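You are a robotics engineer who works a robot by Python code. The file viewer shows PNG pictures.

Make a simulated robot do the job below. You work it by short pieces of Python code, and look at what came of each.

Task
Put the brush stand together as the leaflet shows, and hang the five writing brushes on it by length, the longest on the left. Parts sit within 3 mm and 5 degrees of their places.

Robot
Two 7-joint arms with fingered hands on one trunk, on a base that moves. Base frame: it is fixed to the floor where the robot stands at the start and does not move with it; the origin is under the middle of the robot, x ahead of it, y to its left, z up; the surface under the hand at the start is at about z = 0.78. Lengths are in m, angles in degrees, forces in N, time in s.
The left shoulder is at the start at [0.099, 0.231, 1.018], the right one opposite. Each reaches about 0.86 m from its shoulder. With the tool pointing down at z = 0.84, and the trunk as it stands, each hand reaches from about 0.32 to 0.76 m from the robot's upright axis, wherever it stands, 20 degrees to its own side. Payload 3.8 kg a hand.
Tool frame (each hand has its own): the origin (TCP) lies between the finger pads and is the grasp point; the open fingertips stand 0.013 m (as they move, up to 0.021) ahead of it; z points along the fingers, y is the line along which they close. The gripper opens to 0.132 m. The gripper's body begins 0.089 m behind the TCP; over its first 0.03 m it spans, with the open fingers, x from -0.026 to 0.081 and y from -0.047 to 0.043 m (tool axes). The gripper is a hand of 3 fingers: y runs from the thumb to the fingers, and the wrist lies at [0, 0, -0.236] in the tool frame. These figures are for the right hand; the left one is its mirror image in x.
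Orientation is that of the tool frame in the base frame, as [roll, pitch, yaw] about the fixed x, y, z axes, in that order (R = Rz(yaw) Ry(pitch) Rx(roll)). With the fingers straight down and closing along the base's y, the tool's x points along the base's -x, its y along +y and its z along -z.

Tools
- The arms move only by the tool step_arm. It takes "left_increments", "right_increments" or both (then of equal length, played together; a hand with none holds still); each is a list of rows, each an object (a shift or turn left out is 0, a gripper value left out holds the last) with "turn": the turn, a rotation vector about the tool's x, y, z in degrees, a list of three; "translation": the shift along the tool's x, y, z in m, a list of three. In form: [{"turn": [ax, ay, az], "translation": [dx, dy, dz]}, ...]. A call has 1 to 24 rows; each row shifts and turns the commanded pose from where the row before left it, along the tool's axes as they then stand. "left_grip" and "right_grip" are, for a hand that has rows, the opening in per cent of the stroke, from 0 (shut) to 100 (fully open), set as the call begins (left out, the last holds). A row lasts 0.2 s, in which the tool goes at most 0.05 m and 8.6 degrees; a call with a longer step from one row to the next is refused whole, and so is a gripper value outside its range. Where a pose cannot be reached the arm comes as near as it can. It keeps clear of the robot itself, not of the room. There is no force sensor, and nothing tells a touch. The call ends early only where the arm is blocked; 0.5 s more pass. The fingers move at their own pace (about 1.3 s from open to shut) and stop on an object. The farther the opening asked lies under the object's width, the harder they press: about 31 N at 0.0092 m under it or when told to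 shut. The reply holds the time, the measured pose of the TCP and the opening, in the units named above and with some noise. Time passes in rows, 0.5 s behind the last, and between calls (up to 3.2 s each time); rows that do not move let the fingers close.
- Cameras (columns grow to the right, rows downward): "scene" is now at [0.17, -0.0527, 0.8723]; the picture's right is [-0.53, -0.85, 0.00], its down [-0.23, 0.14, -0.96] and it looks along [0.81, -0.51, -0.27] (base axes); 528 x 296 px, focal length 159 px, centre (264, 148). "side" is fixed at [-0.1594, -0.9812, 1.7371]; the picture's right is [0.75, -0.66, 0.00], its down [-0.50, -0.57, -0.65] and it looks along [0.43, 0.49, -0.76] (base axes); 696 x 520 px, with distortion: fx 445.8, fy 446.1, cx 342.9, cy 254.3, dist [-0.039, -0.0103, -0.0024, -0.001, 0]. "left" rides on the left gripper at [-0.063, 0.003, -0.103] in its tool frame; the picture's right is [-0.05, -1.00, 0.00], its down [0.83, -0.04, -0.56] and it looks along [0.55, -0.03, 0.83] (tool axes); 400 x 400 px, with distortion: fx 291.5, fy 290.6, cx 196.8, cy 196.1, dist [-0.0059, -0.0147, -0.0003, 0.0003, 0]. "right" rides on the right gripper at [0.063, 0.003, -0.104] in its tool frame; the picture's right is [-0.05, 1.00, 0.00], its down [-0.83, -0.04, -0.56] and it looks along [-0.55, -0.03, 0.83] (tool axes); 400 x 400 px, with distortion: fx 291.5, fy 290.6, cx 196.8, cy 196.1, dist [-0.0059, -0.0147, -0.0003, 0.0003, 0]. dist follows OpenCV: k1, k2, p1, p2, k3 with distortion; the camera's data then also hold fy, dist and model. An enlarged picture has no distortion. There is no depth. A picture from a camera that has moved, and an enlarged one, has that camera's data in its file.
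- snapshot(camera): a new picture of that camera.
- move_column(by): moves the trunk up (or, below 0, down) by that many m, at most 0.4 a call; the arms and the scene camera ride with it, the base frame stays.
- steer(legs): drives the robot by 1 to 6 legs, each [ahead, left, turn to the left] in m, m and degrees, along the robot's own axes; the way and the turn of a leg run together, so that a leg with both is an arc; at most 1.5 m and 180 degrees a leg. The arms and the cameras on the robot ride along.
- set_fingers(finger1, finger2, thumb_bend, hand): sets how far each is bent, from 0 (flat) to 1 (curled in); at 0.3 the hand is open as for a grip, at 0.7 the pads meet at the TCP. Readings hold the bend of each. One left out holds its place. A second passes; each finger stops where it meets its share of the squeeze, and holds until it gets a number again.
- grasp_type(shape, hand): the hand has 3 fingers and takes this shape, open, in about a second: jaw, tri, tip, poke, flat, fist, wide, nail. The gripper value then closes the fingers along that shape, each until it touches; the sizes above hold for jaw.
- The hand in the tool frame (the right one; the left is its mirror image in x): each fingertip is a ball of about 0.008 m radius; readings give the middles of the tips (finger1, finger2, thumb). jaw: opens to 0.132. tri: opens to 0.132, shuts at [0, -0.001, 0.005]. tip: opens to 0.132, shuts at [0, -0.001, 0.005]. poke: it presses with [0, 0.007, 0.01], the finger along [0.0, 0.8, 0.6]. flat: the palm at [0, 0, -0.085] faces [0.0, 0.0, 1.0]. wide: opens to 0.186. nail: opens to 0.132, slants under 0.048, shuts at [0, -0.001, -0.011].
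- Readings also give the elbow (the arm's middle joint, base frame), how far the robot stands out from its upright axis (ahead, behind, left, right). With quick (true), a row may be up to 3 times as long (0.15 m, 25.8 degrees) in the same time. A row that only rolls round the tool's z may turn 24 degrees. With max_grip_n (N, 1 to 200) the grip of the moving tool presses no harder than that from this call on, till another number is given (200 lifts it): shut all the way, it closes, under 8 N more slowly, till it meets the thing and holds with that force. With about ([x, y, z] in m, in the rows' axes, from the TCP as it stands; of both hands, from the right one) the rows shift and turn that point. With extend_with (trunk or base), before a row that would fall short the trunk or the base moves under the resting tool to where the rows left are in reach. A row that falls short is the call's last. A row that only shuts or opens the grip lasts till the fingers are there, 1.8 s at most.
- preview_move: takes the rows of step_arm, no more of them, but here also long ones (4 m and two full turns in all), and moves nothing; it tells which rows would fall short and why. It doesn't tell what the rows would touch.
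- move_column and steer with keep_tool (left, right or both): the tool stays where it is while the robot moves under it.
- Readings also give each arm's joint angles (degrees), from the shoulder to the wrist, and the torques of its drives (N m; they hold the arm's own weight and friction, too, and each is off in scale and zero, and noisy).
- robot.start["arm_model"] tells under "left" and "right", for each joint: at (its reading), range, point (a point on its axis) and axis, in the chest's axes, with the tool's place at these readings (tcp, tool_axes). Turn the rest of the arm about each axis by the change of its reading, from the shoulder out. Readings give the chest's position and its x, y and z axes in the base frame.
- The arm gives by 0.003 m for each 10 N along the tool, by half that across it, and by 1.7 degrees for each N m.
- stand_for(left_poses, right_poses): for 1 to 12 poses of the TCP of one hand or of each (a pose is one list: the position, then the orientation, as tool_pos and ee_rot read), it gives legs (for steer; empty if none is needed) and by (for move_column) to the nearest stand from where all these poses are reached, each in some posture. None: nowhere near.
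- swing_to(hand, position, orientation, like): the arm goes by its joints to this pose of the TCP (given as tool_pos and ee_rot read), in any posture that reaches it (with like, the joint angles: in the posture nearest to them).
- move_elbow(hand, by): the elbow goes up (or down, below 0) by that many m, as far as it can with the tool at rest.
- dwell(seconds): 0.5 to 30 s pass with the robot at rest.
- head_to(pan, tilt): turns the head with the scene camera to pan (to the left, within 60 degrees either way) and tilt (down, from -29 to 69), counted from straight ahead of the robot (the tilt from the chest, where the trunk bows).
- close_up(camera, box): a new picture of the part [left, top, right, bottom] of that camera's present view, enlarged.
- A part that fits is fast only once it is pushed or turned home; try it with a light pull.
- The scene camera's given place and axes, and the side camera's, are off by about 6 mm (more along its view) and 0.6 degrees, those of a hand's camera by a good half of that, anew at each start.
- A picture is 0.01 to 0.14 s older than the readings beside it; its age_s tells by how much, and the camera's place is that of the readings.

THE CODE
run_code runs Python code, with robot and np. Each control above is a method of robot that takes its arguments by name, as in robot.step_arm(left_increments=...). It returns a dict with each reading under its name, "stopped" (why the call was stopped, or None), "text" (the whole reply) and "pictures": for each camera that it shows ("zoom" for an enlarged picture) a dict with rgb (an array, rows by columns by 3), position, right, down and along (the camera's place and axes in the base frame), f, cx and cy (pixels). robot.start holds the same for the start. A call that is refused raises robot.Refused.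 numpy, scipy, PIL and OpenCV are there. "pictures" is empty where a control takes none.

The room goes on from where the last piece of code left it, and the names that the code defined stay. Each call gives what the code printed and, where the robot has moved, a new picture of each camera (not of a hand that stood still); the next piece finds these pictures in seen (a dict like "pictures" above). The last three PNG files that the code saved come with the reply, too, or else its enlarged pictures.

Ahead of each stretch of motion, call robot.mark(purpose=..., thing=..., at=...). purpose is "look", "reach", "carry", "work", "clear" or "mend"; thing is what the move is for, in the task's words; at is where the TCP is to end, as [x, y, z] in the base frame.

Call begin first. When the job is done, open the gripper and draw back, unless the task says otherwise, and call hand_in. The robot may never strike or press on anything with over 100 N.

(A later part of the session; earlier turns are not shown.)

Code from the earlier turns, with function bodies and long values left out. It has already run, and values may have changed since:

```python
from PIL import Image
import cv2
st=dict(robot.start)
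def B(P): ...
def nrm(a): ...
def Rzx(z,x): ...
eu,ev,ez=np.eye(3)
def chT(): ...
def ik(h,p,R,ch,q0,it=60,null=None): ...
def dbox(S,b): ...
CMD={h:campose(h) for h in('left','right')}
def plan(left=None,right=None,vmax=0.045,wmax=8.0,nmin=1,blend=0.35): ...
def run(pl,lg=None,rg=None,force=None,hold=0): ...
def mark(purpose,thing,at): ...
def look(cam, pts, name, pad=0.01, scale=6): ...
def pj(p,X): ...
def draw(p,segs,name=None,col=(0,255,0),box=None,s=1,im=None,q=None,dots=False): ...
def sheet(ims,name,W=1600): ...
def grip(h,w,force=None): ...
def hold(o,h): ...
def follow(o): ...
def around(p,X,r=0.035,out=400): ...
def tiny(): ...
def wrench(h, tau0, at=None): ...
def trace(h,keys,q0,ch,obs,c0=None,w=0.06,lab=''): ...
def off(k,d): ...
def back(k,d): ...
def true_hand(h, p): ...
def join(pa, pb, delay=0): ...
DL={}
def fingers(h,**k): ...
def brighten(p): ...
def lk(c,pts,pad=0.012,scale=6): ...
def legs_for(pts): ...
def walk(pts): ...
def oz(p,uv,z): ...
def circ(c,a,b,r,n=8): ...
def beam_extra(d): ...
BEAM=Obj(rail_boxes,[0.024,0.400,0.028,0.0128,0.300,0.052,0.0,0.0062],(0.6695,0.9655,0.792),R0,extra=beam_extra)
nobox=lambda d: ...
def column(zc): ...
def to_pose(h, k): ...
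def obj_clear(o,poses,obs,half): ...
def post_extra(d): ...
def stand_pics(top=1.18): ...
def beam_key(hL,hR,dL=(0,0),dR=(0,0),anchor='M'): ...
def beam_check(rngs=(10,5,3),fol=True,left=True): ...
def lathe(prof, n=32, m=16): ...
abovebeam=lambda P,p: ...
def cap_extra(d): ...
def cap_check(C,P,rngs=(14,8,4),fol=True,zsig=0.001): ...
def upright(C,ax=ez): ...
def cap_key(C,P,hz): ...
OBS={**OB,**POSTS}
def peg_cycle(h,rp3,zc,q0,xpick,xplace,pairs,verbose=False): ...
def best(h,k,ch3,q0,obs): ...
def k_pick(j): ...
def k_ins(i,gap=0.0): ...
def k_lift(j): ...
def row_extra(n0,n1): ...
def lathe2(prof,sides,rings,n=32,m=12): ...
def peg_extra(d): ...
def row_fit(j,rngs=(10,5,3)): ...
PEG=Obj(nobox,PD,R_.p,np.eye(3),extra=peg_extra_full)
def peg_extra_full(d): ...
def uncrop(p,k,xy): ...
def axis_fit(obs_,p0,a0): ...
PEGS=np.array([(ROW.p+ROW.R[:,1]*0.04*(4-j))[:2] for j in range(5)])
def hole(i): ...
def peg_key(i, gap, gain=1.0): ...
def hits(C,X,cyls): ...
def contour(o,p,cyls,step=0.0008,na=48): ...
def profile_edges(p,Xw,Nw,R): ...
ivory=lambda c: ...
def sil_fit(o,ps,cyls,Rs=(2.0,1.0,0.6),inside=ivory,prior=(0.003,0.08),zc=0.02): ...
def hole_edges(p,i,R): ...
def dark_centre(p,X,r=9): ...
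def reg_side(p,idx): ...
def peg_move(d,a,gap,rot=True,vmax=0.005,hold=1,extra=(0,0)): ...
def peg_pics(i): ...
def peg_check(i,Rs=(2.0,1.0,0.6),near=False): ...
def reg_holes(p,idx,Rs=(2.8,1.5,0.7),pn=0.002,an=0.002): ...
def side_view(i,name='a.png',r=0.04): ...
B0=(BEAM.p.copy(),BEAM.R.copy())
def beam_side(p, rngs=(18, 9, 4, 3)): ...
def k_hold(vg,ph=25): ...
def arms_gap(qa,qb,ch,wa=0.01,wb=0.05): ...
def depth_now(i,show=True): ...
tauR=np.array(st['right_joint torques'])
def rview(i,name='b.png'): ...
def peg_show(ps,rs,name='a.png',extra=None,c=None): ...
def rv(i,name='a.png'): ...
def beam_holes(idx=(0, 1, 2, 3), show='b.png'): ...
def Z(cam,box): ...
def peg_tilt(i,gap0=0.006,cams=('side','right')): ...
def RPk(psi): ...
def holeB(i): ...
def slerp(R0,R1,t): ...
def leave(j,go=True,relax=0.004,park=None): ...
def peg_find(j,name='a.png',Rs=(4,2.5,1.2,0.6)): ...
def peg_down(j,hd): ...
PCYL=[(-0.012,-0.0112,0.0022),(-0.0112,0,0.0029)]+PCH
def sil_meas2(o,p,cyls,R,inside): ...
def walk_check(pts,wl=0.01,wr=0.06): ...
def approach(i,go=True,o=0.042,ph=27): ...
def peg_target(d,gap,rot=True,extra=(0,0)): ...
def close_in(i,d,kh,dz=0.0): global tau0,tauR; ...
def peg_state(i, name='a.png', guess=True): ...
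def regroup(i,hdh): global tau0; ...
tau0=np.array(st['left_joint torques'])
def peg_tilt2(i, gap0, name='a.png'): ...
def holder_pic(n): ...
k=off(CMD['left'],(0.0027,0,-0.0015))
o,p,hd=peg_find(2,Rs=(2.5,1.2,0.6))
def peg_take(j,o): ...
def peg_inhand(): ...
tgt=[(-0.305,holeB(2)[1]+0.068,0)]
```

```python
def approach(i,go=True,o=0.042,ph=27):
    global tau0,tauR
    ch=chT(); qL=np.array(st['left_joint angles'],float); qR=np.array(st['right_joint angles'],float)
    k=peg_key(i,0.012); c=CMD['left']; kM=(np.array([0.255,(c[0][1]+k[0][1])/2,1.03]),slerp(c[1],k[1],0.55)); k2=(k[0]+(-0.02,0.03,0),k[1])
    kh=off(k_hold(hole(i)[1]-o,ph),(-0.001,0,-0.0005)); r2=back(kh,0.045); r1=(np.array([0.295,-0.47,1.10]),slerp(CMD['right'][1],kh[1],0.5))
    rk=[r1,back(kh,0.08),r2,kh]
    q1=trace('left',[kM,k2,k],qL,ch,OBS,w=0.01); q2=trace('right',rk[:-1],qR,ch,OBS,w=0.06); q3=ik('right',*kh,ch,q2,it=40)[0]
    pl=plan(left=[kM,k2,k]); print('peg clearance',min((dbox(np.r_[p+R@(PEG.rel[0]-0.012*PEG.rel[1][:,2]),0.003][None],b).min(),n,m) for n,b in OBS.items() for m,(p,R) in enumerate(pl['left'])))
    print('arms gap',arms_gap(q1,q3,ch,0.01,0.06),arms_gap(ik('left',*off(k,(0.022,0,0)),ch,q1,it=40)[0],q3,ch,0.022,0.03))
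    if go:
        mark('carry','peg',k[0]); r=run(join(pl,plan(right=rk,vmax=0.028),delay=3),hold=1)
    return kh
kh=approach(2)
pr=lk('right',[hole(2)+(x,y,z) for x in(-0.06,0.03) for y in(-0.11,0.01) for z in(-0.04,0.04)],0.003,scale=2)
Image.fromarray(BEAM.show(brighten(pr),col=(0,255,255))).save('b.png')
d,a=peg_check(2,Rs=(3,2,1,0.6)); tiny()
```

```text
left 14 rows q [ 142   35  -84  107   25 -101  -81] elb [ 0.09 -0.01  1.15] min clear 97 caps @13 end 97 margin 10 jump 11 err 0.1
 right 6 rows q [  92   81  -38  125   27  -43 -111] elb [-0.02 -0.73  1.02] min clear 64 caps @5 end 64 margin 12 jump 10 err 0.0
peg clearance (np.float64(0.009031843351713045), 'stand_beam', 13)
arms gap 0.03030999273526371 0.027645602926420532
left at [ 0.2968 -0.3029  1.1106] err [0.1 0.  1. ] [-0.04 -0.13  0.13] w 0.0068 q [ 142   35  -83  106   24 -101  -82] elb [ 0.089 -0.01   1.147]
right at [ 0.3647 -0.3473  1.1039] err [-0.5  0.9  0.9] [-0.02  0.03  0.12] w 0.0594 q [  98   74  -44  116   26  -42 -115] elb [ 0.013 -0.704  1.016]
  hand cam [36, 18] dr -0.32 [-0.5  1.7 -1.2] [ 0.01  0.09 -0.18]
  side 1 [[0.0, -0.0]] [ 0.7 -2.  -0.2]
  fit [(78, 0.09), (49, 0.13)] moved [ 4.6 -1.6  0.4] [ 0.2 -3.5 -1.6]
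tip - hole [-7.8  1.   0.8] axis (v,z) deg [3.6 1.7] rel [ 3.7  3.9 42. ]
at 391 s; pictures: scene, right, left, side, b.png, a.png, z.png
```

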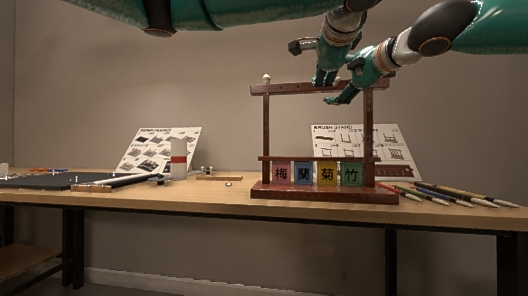

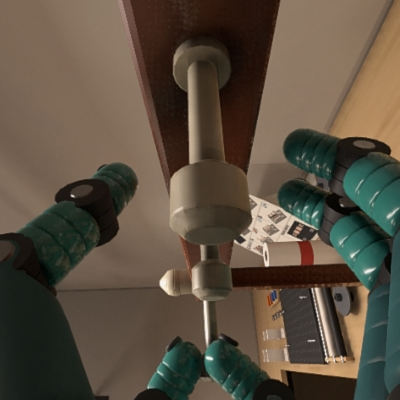

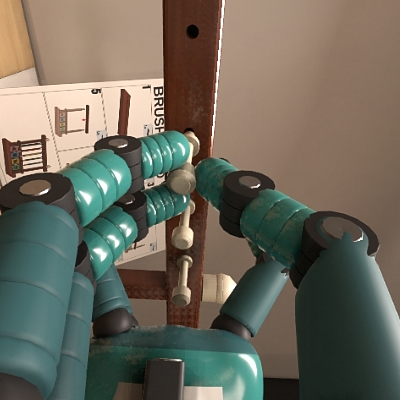

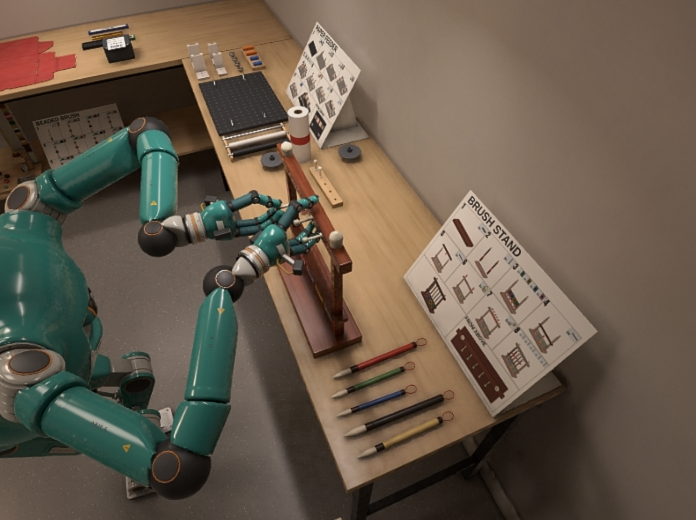

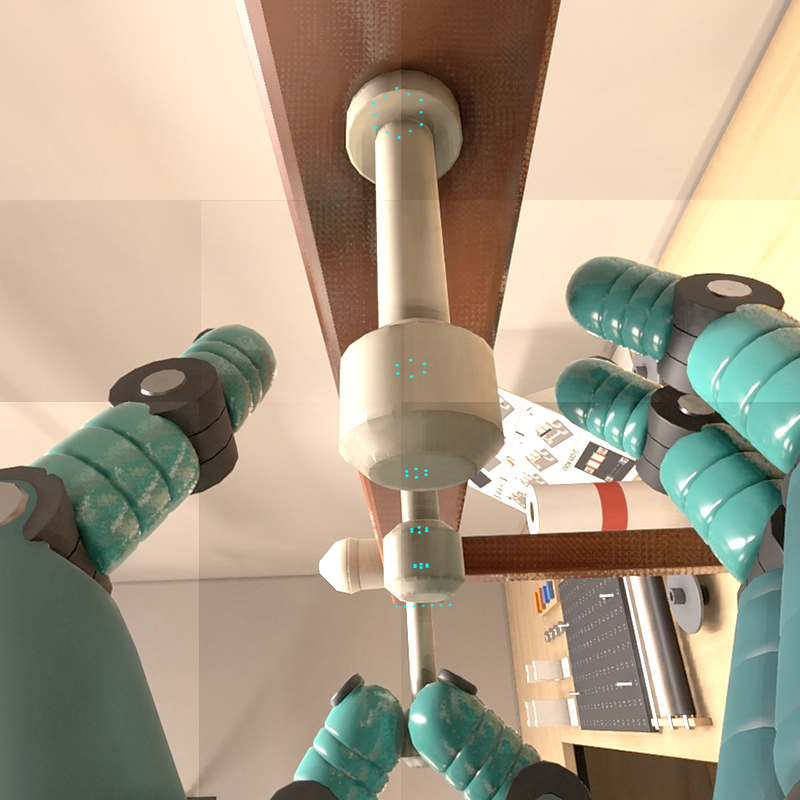

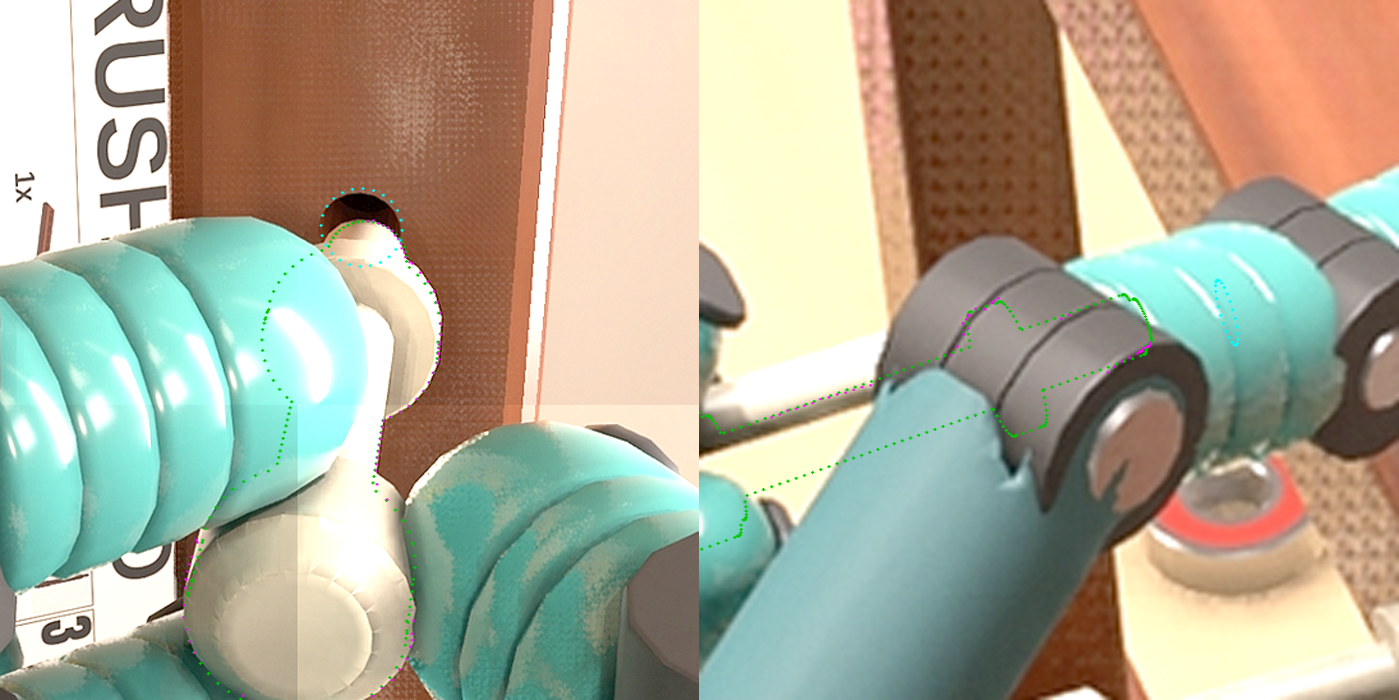

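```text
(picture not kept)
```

```python
DL['side']=np.array([0.0006,0.0004,-0.0006,-0.0004,-0.0001,-0.0006])
PEG.rel=(np.array([0.002,0.0044,0.0374]),Rzx(nrm(np.array([-0.012,0.033,-1])),eu))
mark('work','top beam',CMD['right'][0]); grip('right',0.0,force=200); tau0=np.array(st['left_joint torques']); tauR=np.array(st['right_joint torques'])
beam_holes([0,1],show='b.png')
def peg_check2(i,near=False,Rs=(2.0,1.0,0.6)):
    ps=peg_pics(i); idx=[j for j in((i-1,) if near else(i-1,i)) if j>=0]
    if idx: reg_holes(ps[0],idx)
    tr=true_hand('left',ps[0]); PEG.p=tr[0]+tr[1]@PEG.rel[0]; PEG.R=tr[1]@PEG.rel[1]
    M=sil_fit(PEG,ps,PCYL,Rs,prior=(np.array([0.0007,0.002,0.002]),0.05)); PEG.rel=(tr[1].T@(PEG.p-tr[0]),tr[1].T@PEG.R)
    tip=PEG.p-0.012*PEG.R[:,2]; d=(tip-hole(i))@BEAM.R; a=-PEG.R[:,2]@BEAM.R
    print('tip - hole',(d*1000).round(1),'axis (v,z) deg',np.degrees(a[1:]).round(1),'rel',(PEG.rel[0]*1000).round(1))
    ims=[]
    for p,m,r in zip(ps,M,(0.024,0.036)):
        k=around(p,PEG.p+(-0.004,0,0),r,700); im=draw(brighten(p),[],**k); l,t=max(int(k['box'][0]),0),max(int(k['box'][1]),0); f=lambda uv:tuple(int(v*16) for v in((uv-(l,t)+.5)*k['s']-.5))
        for uv in pj(p,contour(PEG,p,PCYL)[0]@PEG.R.T+PEG.p): cv2.circle(im,f(uv),14,(0,200,0),-1,cv2.LINE_AA,4)
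        for uv in m[1]: cv2.circle(im,f(uv),10,(255,0,255),-1,cv2.LINE_AA,4)
        for a_,b_ in circ(hole(i),BEAM.R[:,1],BEAM.R[:,2],0.0029,24): cv2.circle(im,f(pj(p,a_)),14,(0,255,255),-1,cv2.LINE_AA,4)
        ims.append(im)
    sheet(ims,'a.png',1450); return d,a
d,a=peg_check2(2,Rs=(3,2,1,0.6)); tiny()
```

```text
right at [ 0.3631 -0.3483  1.1033] err [-2.1 -0.1  0.3] [-0.1   0.13  0.01] w 0.0279 q [  98   74  -44  116   26  -42 -115] elb [ 0.01  -0.703  1.019]
   tips [[0.0127, 0.021, 0.0057], [-0.012, 0.0194, 0.0065], [-0.0003, -0.0262, 0.0039]]
beam back 0.5 mm, yaw -0.4, score 90
  hand cam [36, 20] dr -0.30 [-0.4  1.7 -1.2] [ 0.01  0.11 -0.21]
  fit [(73, 0.05), (86, 0.08)] moved [-0.4  0.7  0.4] [ 0.  -1.6 -1. ]
tip - hole [-13.1   2.9   0.4] axis (v,z) deg [2.1 1.1] rel [ 1.2  4.1 37. ]
at 393 s; pictures: scene, right, side, b.png, a.png, z.png
```

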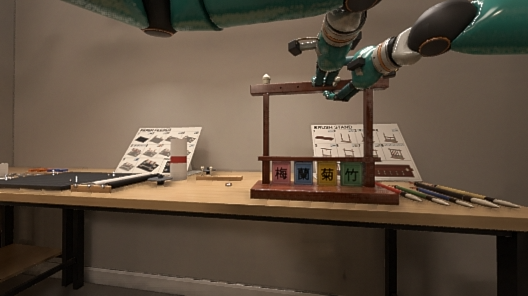

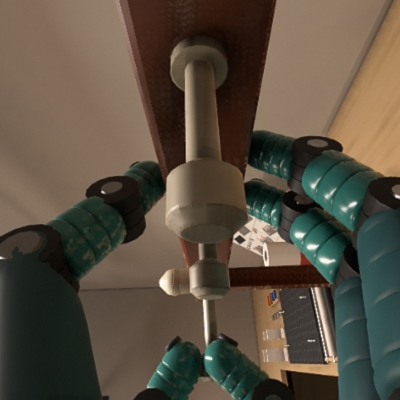

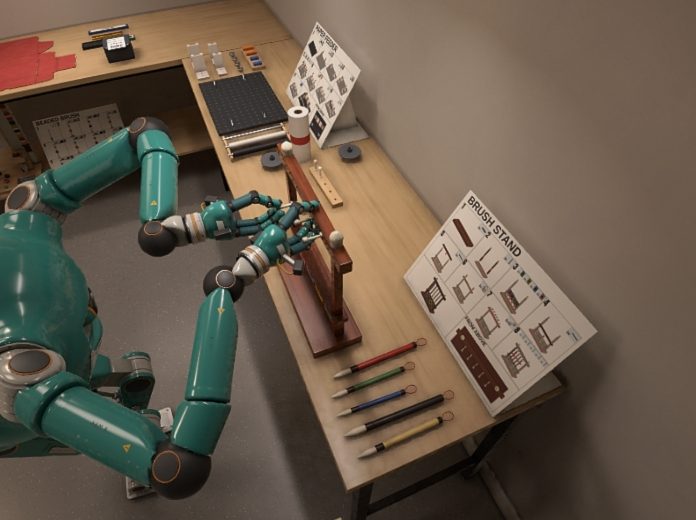

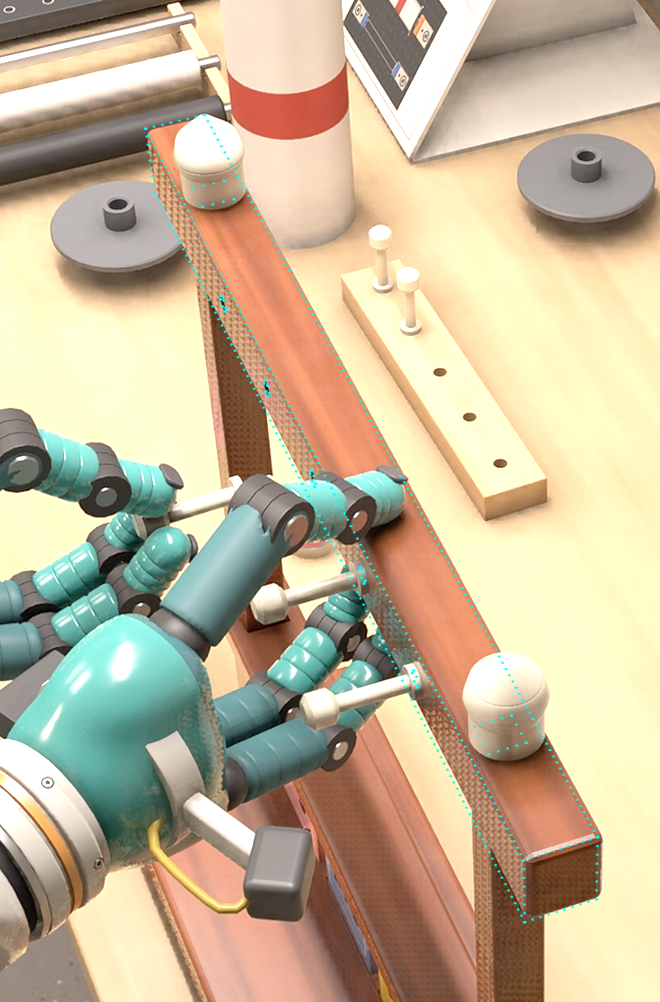

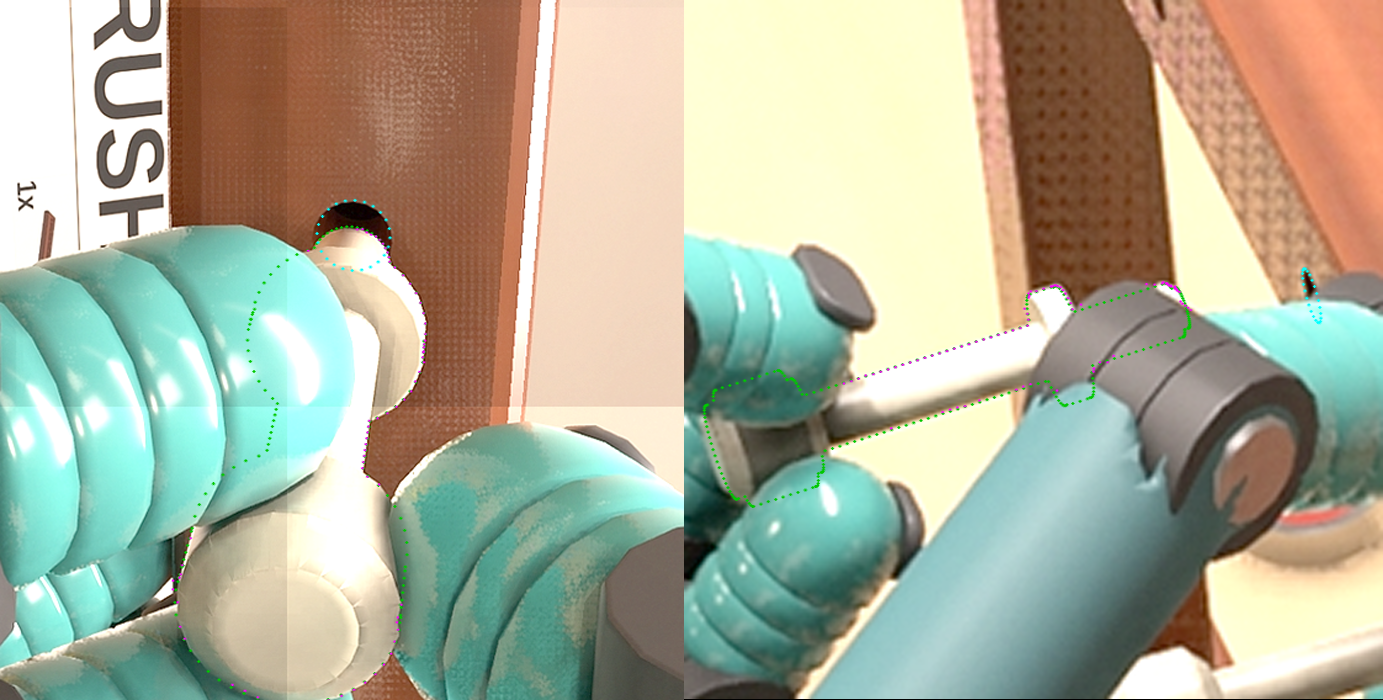

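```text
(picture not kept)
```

```python
k=peg_target(d,0.0025); mark('carry','peg',k[0])
run(plan(left=[off(k,(-0.005,0,0)),k],vmax=0.005,wmax=1.5),hold=1); d,a=peg_check2(2,near=True); tiny()
```

```text
left at [ 0.3069 -0.303   1.1111] err [-0.5  1.1  0.9] [-0.15 -0.02 -0.14] w 0.0067 q [141  36 -82 106  24 -97 -83] elb [ 0.091 -0.001  1.148]
  hand cam [36] dr -0.49 [-0.4  1.4 -1.3] [ 0.01  0.11 -0.22]
  fit [(74, 0.04), (78, 0.11)] moved [ 0.9 -0.5 -0. ] [-0.  -0.1 -0.1]
tip - hole [-2.4 -0.1 -0.1] axis (v,z) deg [-0.1  0. ] rel [ 1.8  4.  37.9]
at 394 s; pictures: scene, left, side, a.png, z.png
```

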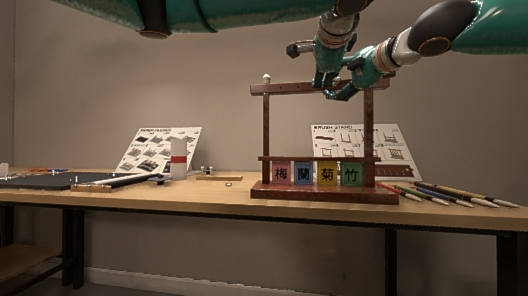

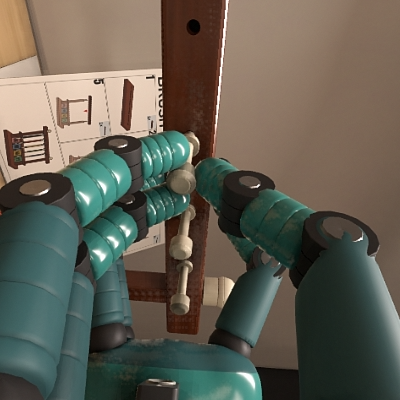

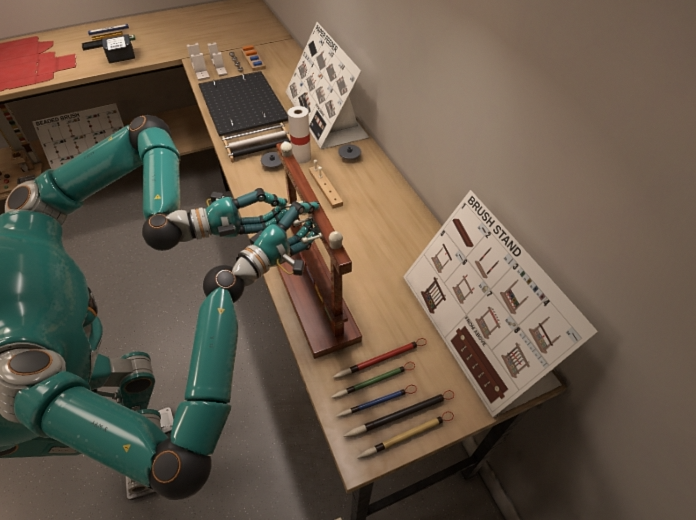

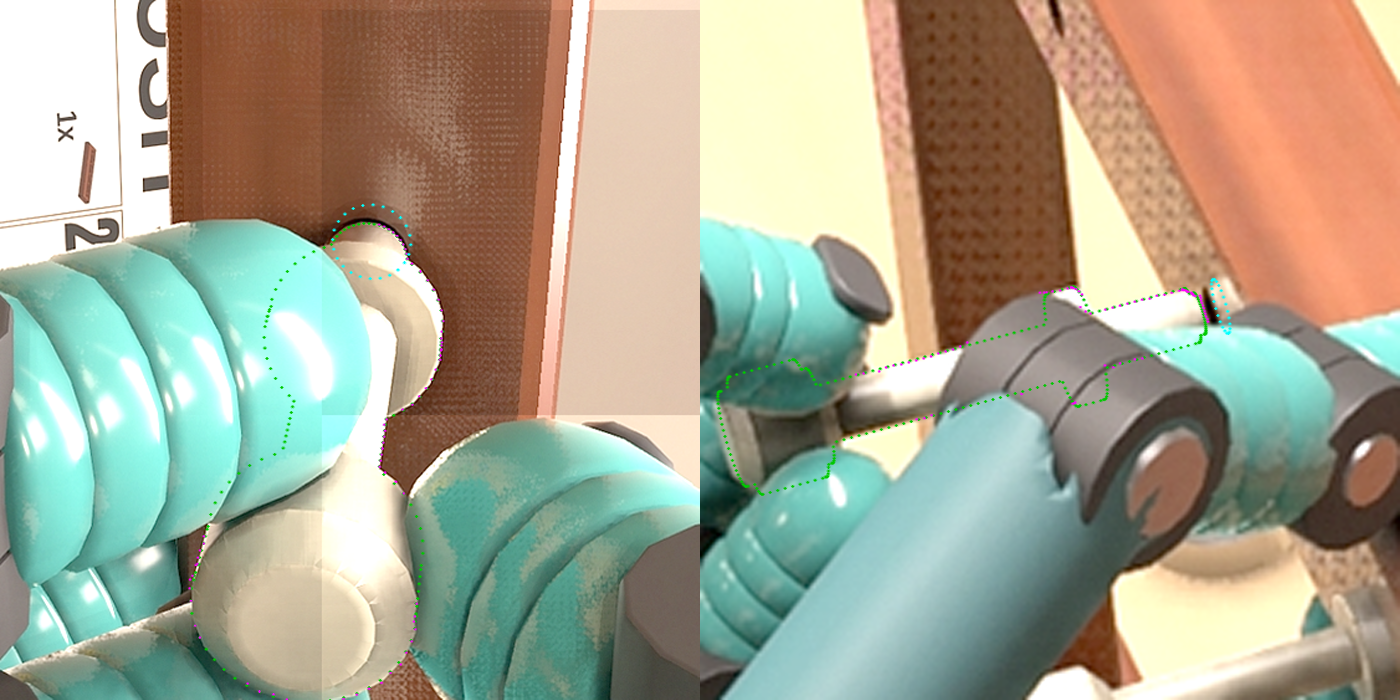

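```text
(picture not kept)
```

```python
k=off(CMD['left'],(0.0092,0.0,0.0)); mark('work','peg',k[0])
run(plan(left=k,vmax=0.003),hold=1); print(wrench('left',tau0),wrench('right',tauR),st['left_fingertips'])
hdh=peg_state(2); tiny()
```

```text
left at [ 0.3172 -0.3033  1.1103] err [0.5 0.8 0.1] [-0.14 -0.01 -0.13] w 0.0079 q [140  36 -83 104  24 -96 -83] elb [ 0.089 -0.003  1.145]
(array([-0.5,  0.2, -0.3]), array([-0.01, -0.06,  0.06])) (array([-1.3, -0.1,  1.3]), array([ 0.19, -0.24, -0.21])) [[-0.0119, 0.0098, 0.0056], [0.0118, 0.0095, 0.0062], [0.0006, -0.0113, 0.0053]]
beam back -0.5 mm, yaw -0.1, score 91
  hand cam [36] dr -0.54 [-0.5  1.4 -2. ] [ 0.01  0.11 -0.22]
  fit [(83, 0.11), (48, 0.13)] moved [-1.8 -1.6  1.4] [ 0.  -1.4  0. ]
collar-hole [-5.1 -1.9 -0.2] tilt (v,z) [-1.   0.2] head end in hand [ 5.   4.7 -2.1]
at 396 s; pictures: scene, left, side, a.png, z.png
```

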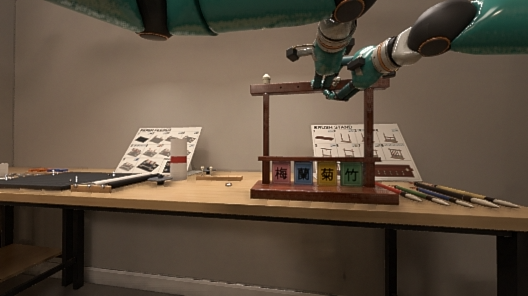

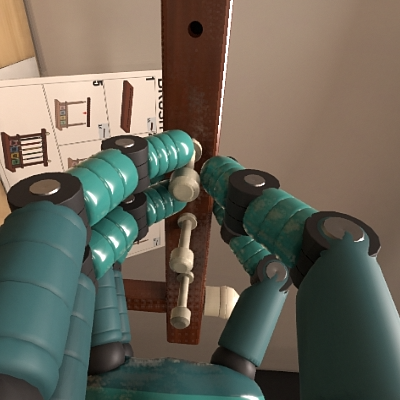

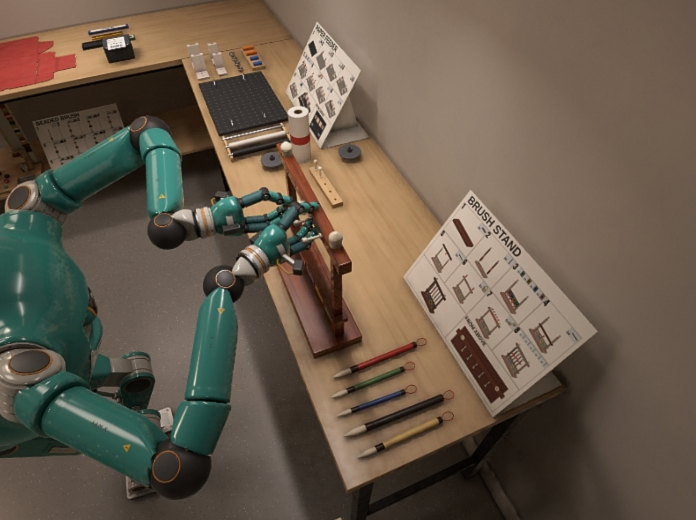

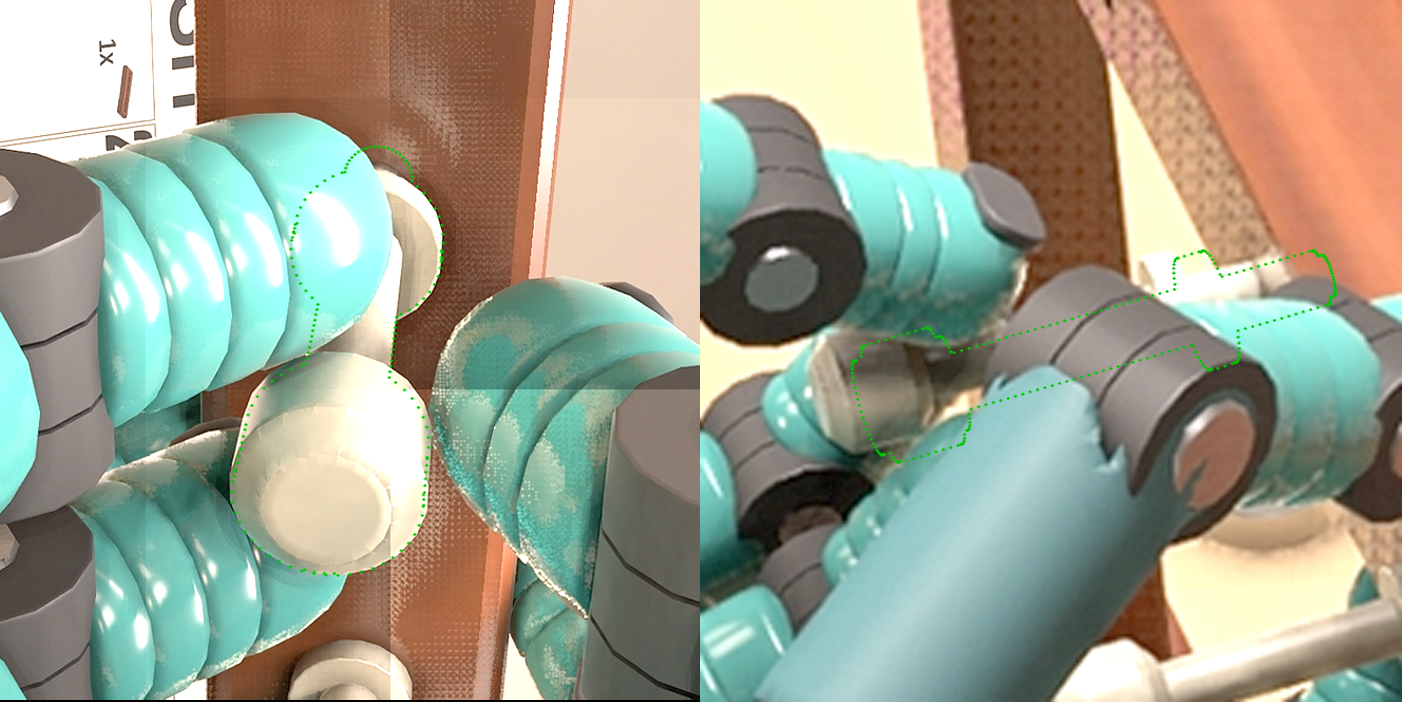

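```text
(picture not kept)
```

```python
PEG.p=PEG.p+(-0.0036,0.0015,0); hdh=peg_state(2,guess=False)
box=[hole(2)+(x,y,z) for x in(-.062,.004) for y in(-.012,.012) for z in(-0.02,0.02)]
pc=lk('right',box,0.002); ps=lk('scene',box,0.01); pa=lk('left',box,0.002)
sheet([draw(brighten(pc),[],**around(pc,hole(2)-(0.035,0,0),0.026,700)),draw(brighten(ps),[],**around(ps,hole(2)-(0.035,0,0),0.05,700))],'b.png',1450)
```

```text
beam back -0.5 mm, yaw -0.1, score 91
  hand cam [36] dr -0.54 [-0.6  1.4 -2. ] [ 0.01  0.11 -0.23]
  fit [(84, 0.05), (73, 0.06)] moved [ 0.2 -0.1 -0. ] [-0.   2.   0.4]
collar-hole [-8.5 -0.5 -0.2] tilt (v,z) [1.  0.6] head end in hand [ 2.4  4.6 -5.6]
at 396 s; pictures: a.png, b.png
```

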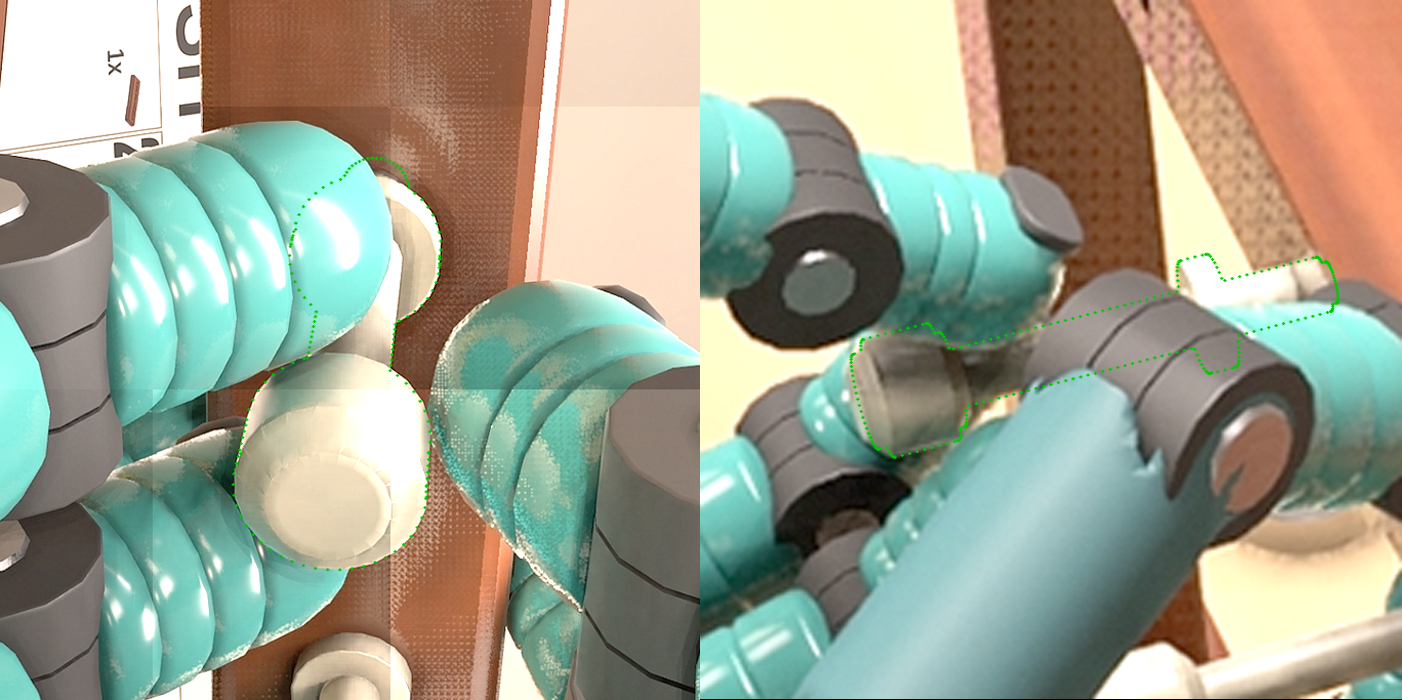

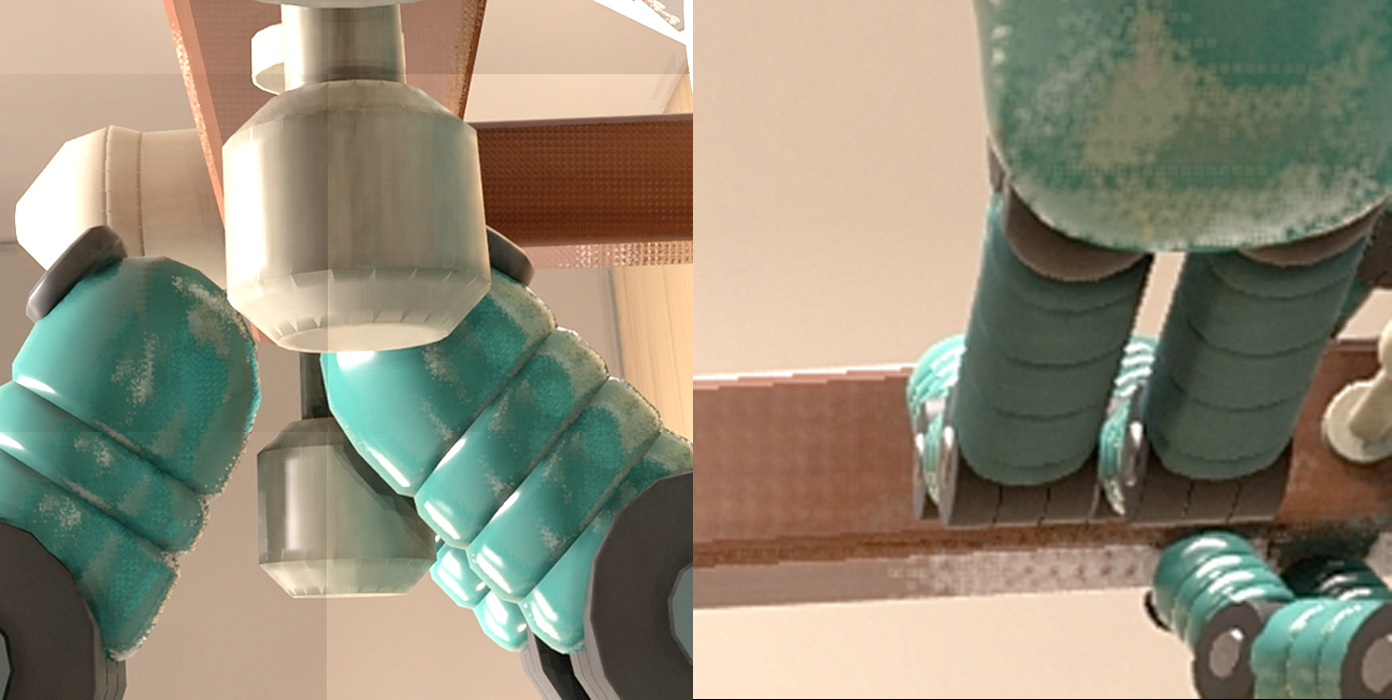

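```python
mark('reach','peg',CMD['left'][0]+(-0.03,0,-0.005)); grip('left',0.014,force=30); hdh=peg_state(2,guess=False); tiny()
```

```text
left at [ 0.317  -0.3033  1.1104] err [0.4 0.9 0.2] [-0.15 -0.01 -0.14] w 0.0142 q [140  36 -83 104  24 -96 -83] elb [ 0.089 -0.003  1.145]
   tips [[-0.0113, 0.0154, 0.0044], [0.0122, 0.0141, 0.005], [-0.0003, -0.0158, 0.0043]]
beam back -0.7 mm, yaw -0.5, score 93
  hand cam [36] dr -0.55 [-0.6  1.6 -2. ] [ 0.01  0.11 -0.23]
  fit [(99, 0.04), (84, 0.13)] moved [ 0.5 -0.1 -0.1] [-0.   0.1 -0.3]
collar-hole [-7.8 -0.7 -0.3] tilt (v,z) [0.6 0.3] head end in hand [ 2.7  5.  -4.9]
at 396 s; pictures: scene, left, side, a.png, z.png
```

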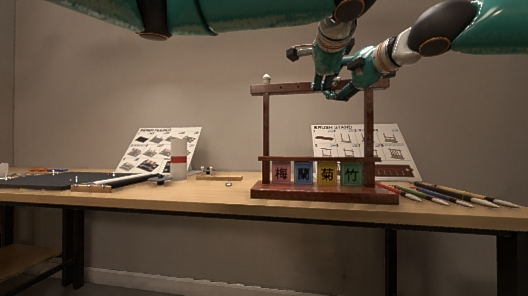

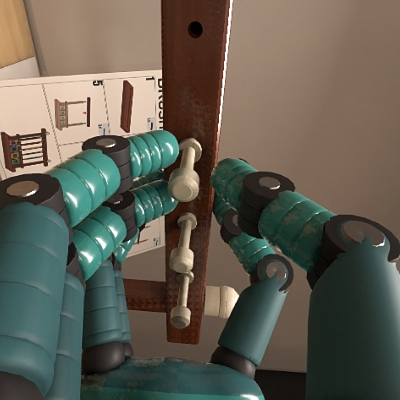

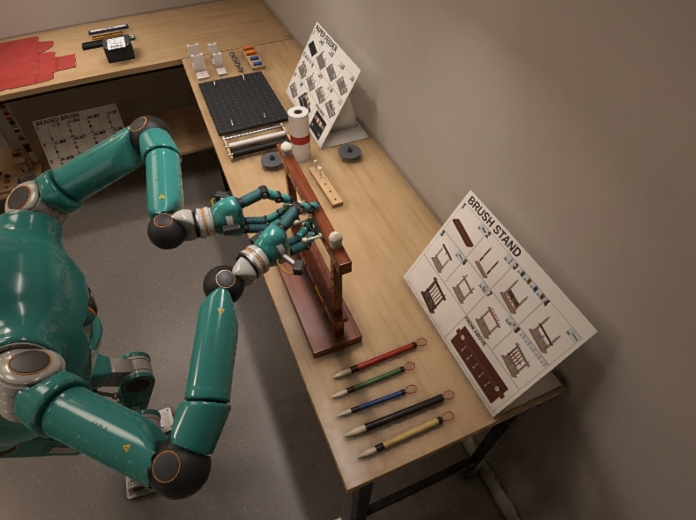

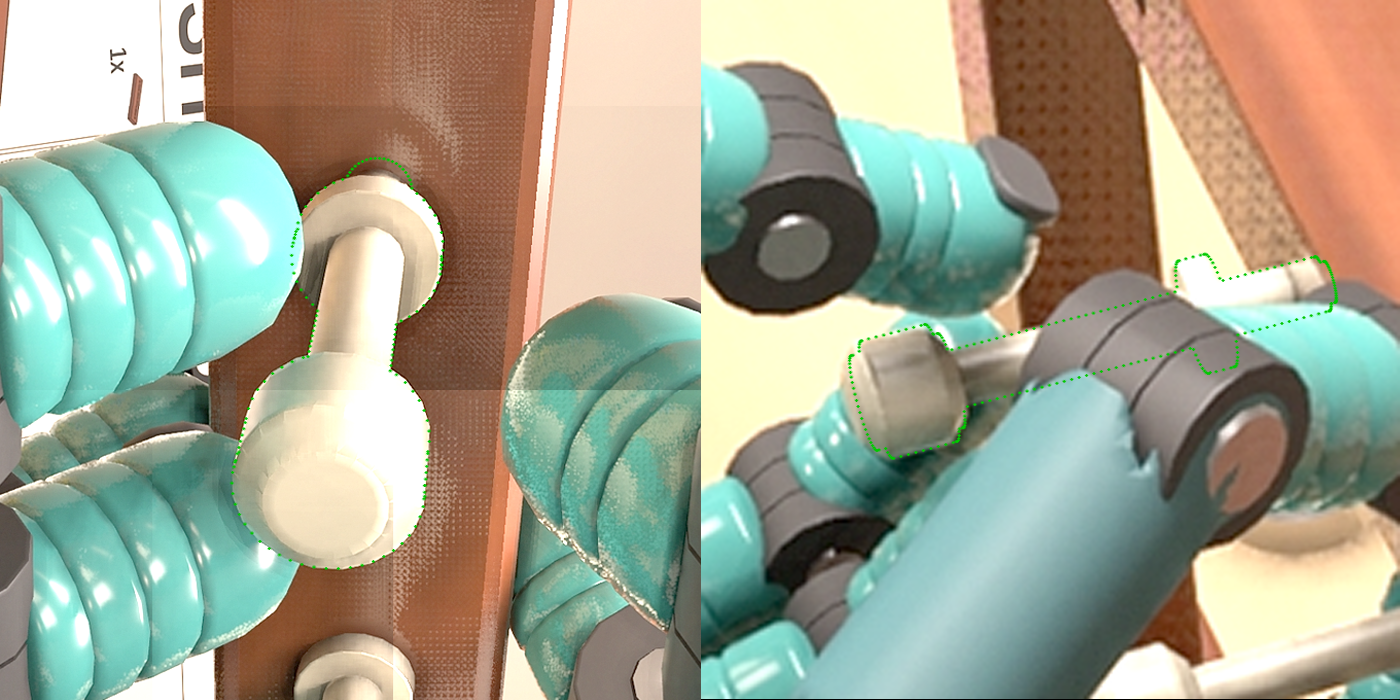

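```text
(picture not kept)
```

```python
def regroup(i,hdh):
    global tau0
    c=CMD['left']; bk=0.0235-hdh[2]; k1=off(c,(-0.002,0,-0.003)); k2=off(c,(-bk,0,-0.004)); k3=off(c,(-bk,0,-hdh[1]-0.0008)); mark('reach','peg',k3[0])
    run(plan(left=[k1,k2],vmax=0.012,blend=0.2)); run(plan(left=k3,vmax=0.01),lg=0.0,force=30,hold=2); print(st['left_fingertips'])
    tau0=np.array(st['left_joint torques']); return peg_state(i,guess=False)
hdh=regroup(2,hdh); rv(2,'b.png'); tiny()
```

```text
left at [ 0.2878 -0.305   1.1062] err [-0.5 -0.8  0. ] [-0.16 -0.   -0.2 ] w 0.0145 q [ 141   36  -83  109   25 -100  -81] elb [0.09 0.   1.15]
left at [ 0.2875 -0.3042  1.1056] err [-0.7 -0.1  1.2] [-0.27  0.01 -0.12] w 0.0003 q [ 141   36  -83  109   25 -100  -81] elb [ 0.091 -0.001  1.148]
[[-0.0115, 0.004, 0.005], [0.0126, 0.0048, 0.0055], [-0.0002, -0.0072, 0.0033]]
beam back -0.5 mm, yaw -0.2, score 93
  hand cam [36] dr -0.33 [-0.6  1.8 -1.2] [ 0.01  0.12 -0.23]
  fit [(66, 0.05), (125, 0.08)] moved [-0.4 -0.2  0.3] [-0.  -0.2  0.1]
collar-hole [-8.4 -0.8  0.1] tilt (v,z) [0.7 0.4] head end in hand [ 1.6 -0.9 23.9]
at 398 s; pictures: scene, left, side, a.png, b.png, z.png
```

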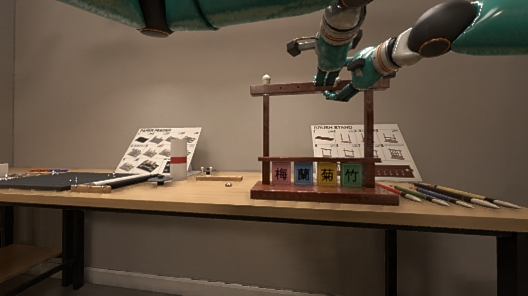

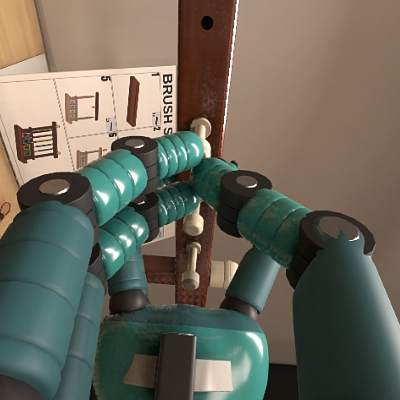

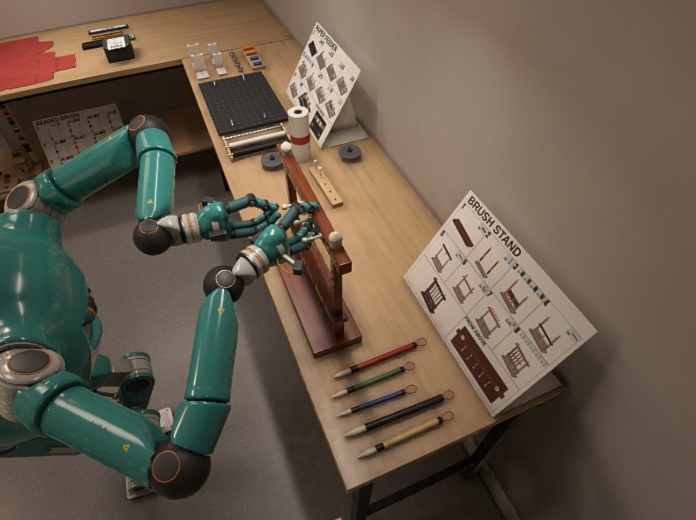

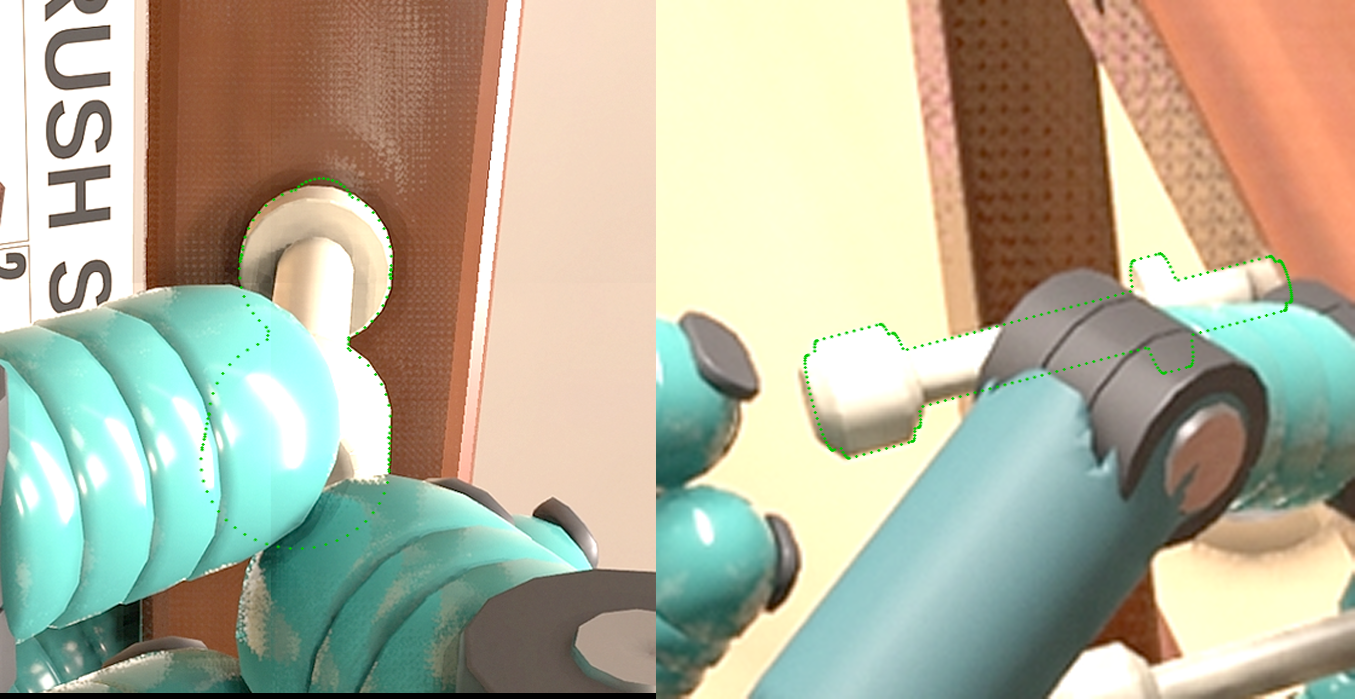

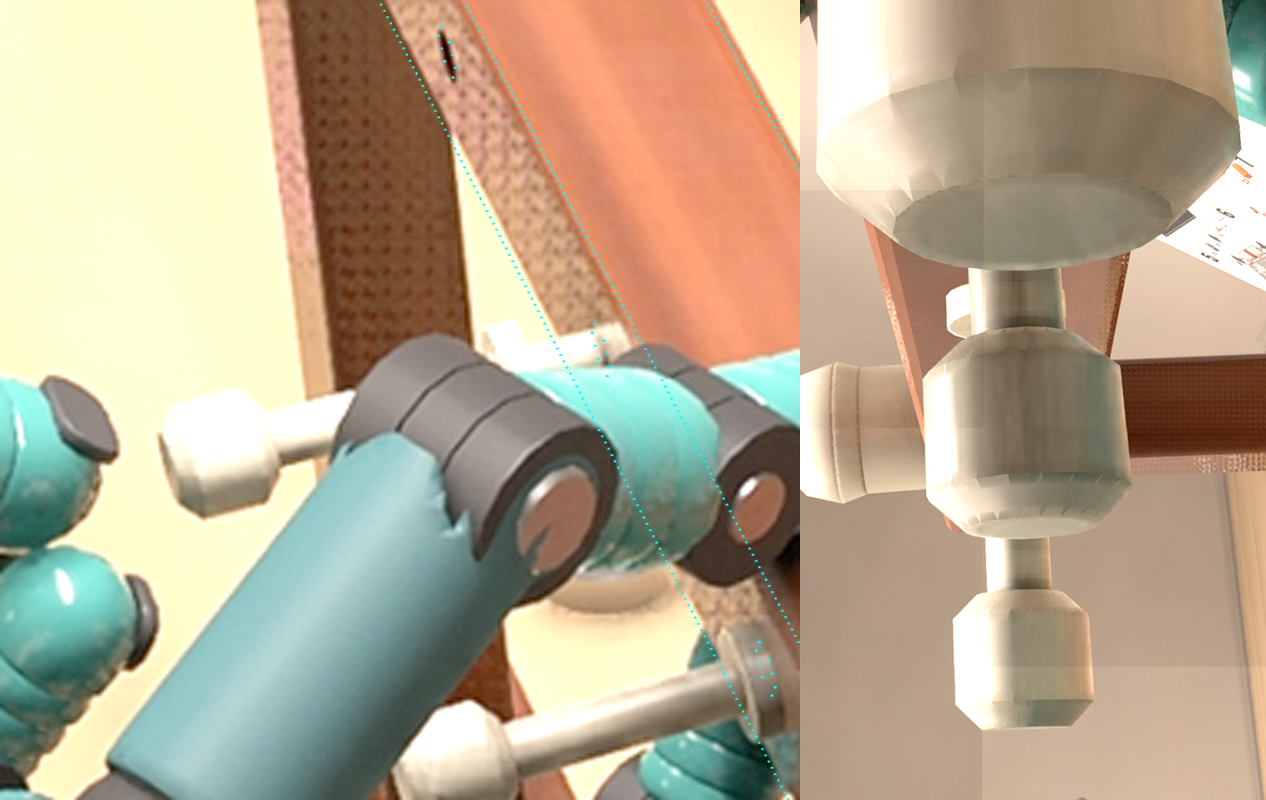

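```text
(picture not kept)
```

```python
fingers('left',finger1=0.735,finger2=0.735,thumb_bend=0.735); tau0=np.array(st['left_joint torques']); rv(2,'b.png'); tiny()
```

```text
tips [[-0.0121, 0.0044, 0.0021], [0.012, 0.0039, 0.0025], [0.0007, -0.0039, 0.0033]] w 0.0003 [0.72, 0.72, 0.73]
at 399 s; pictures: scene, side, b.png, z.png
```

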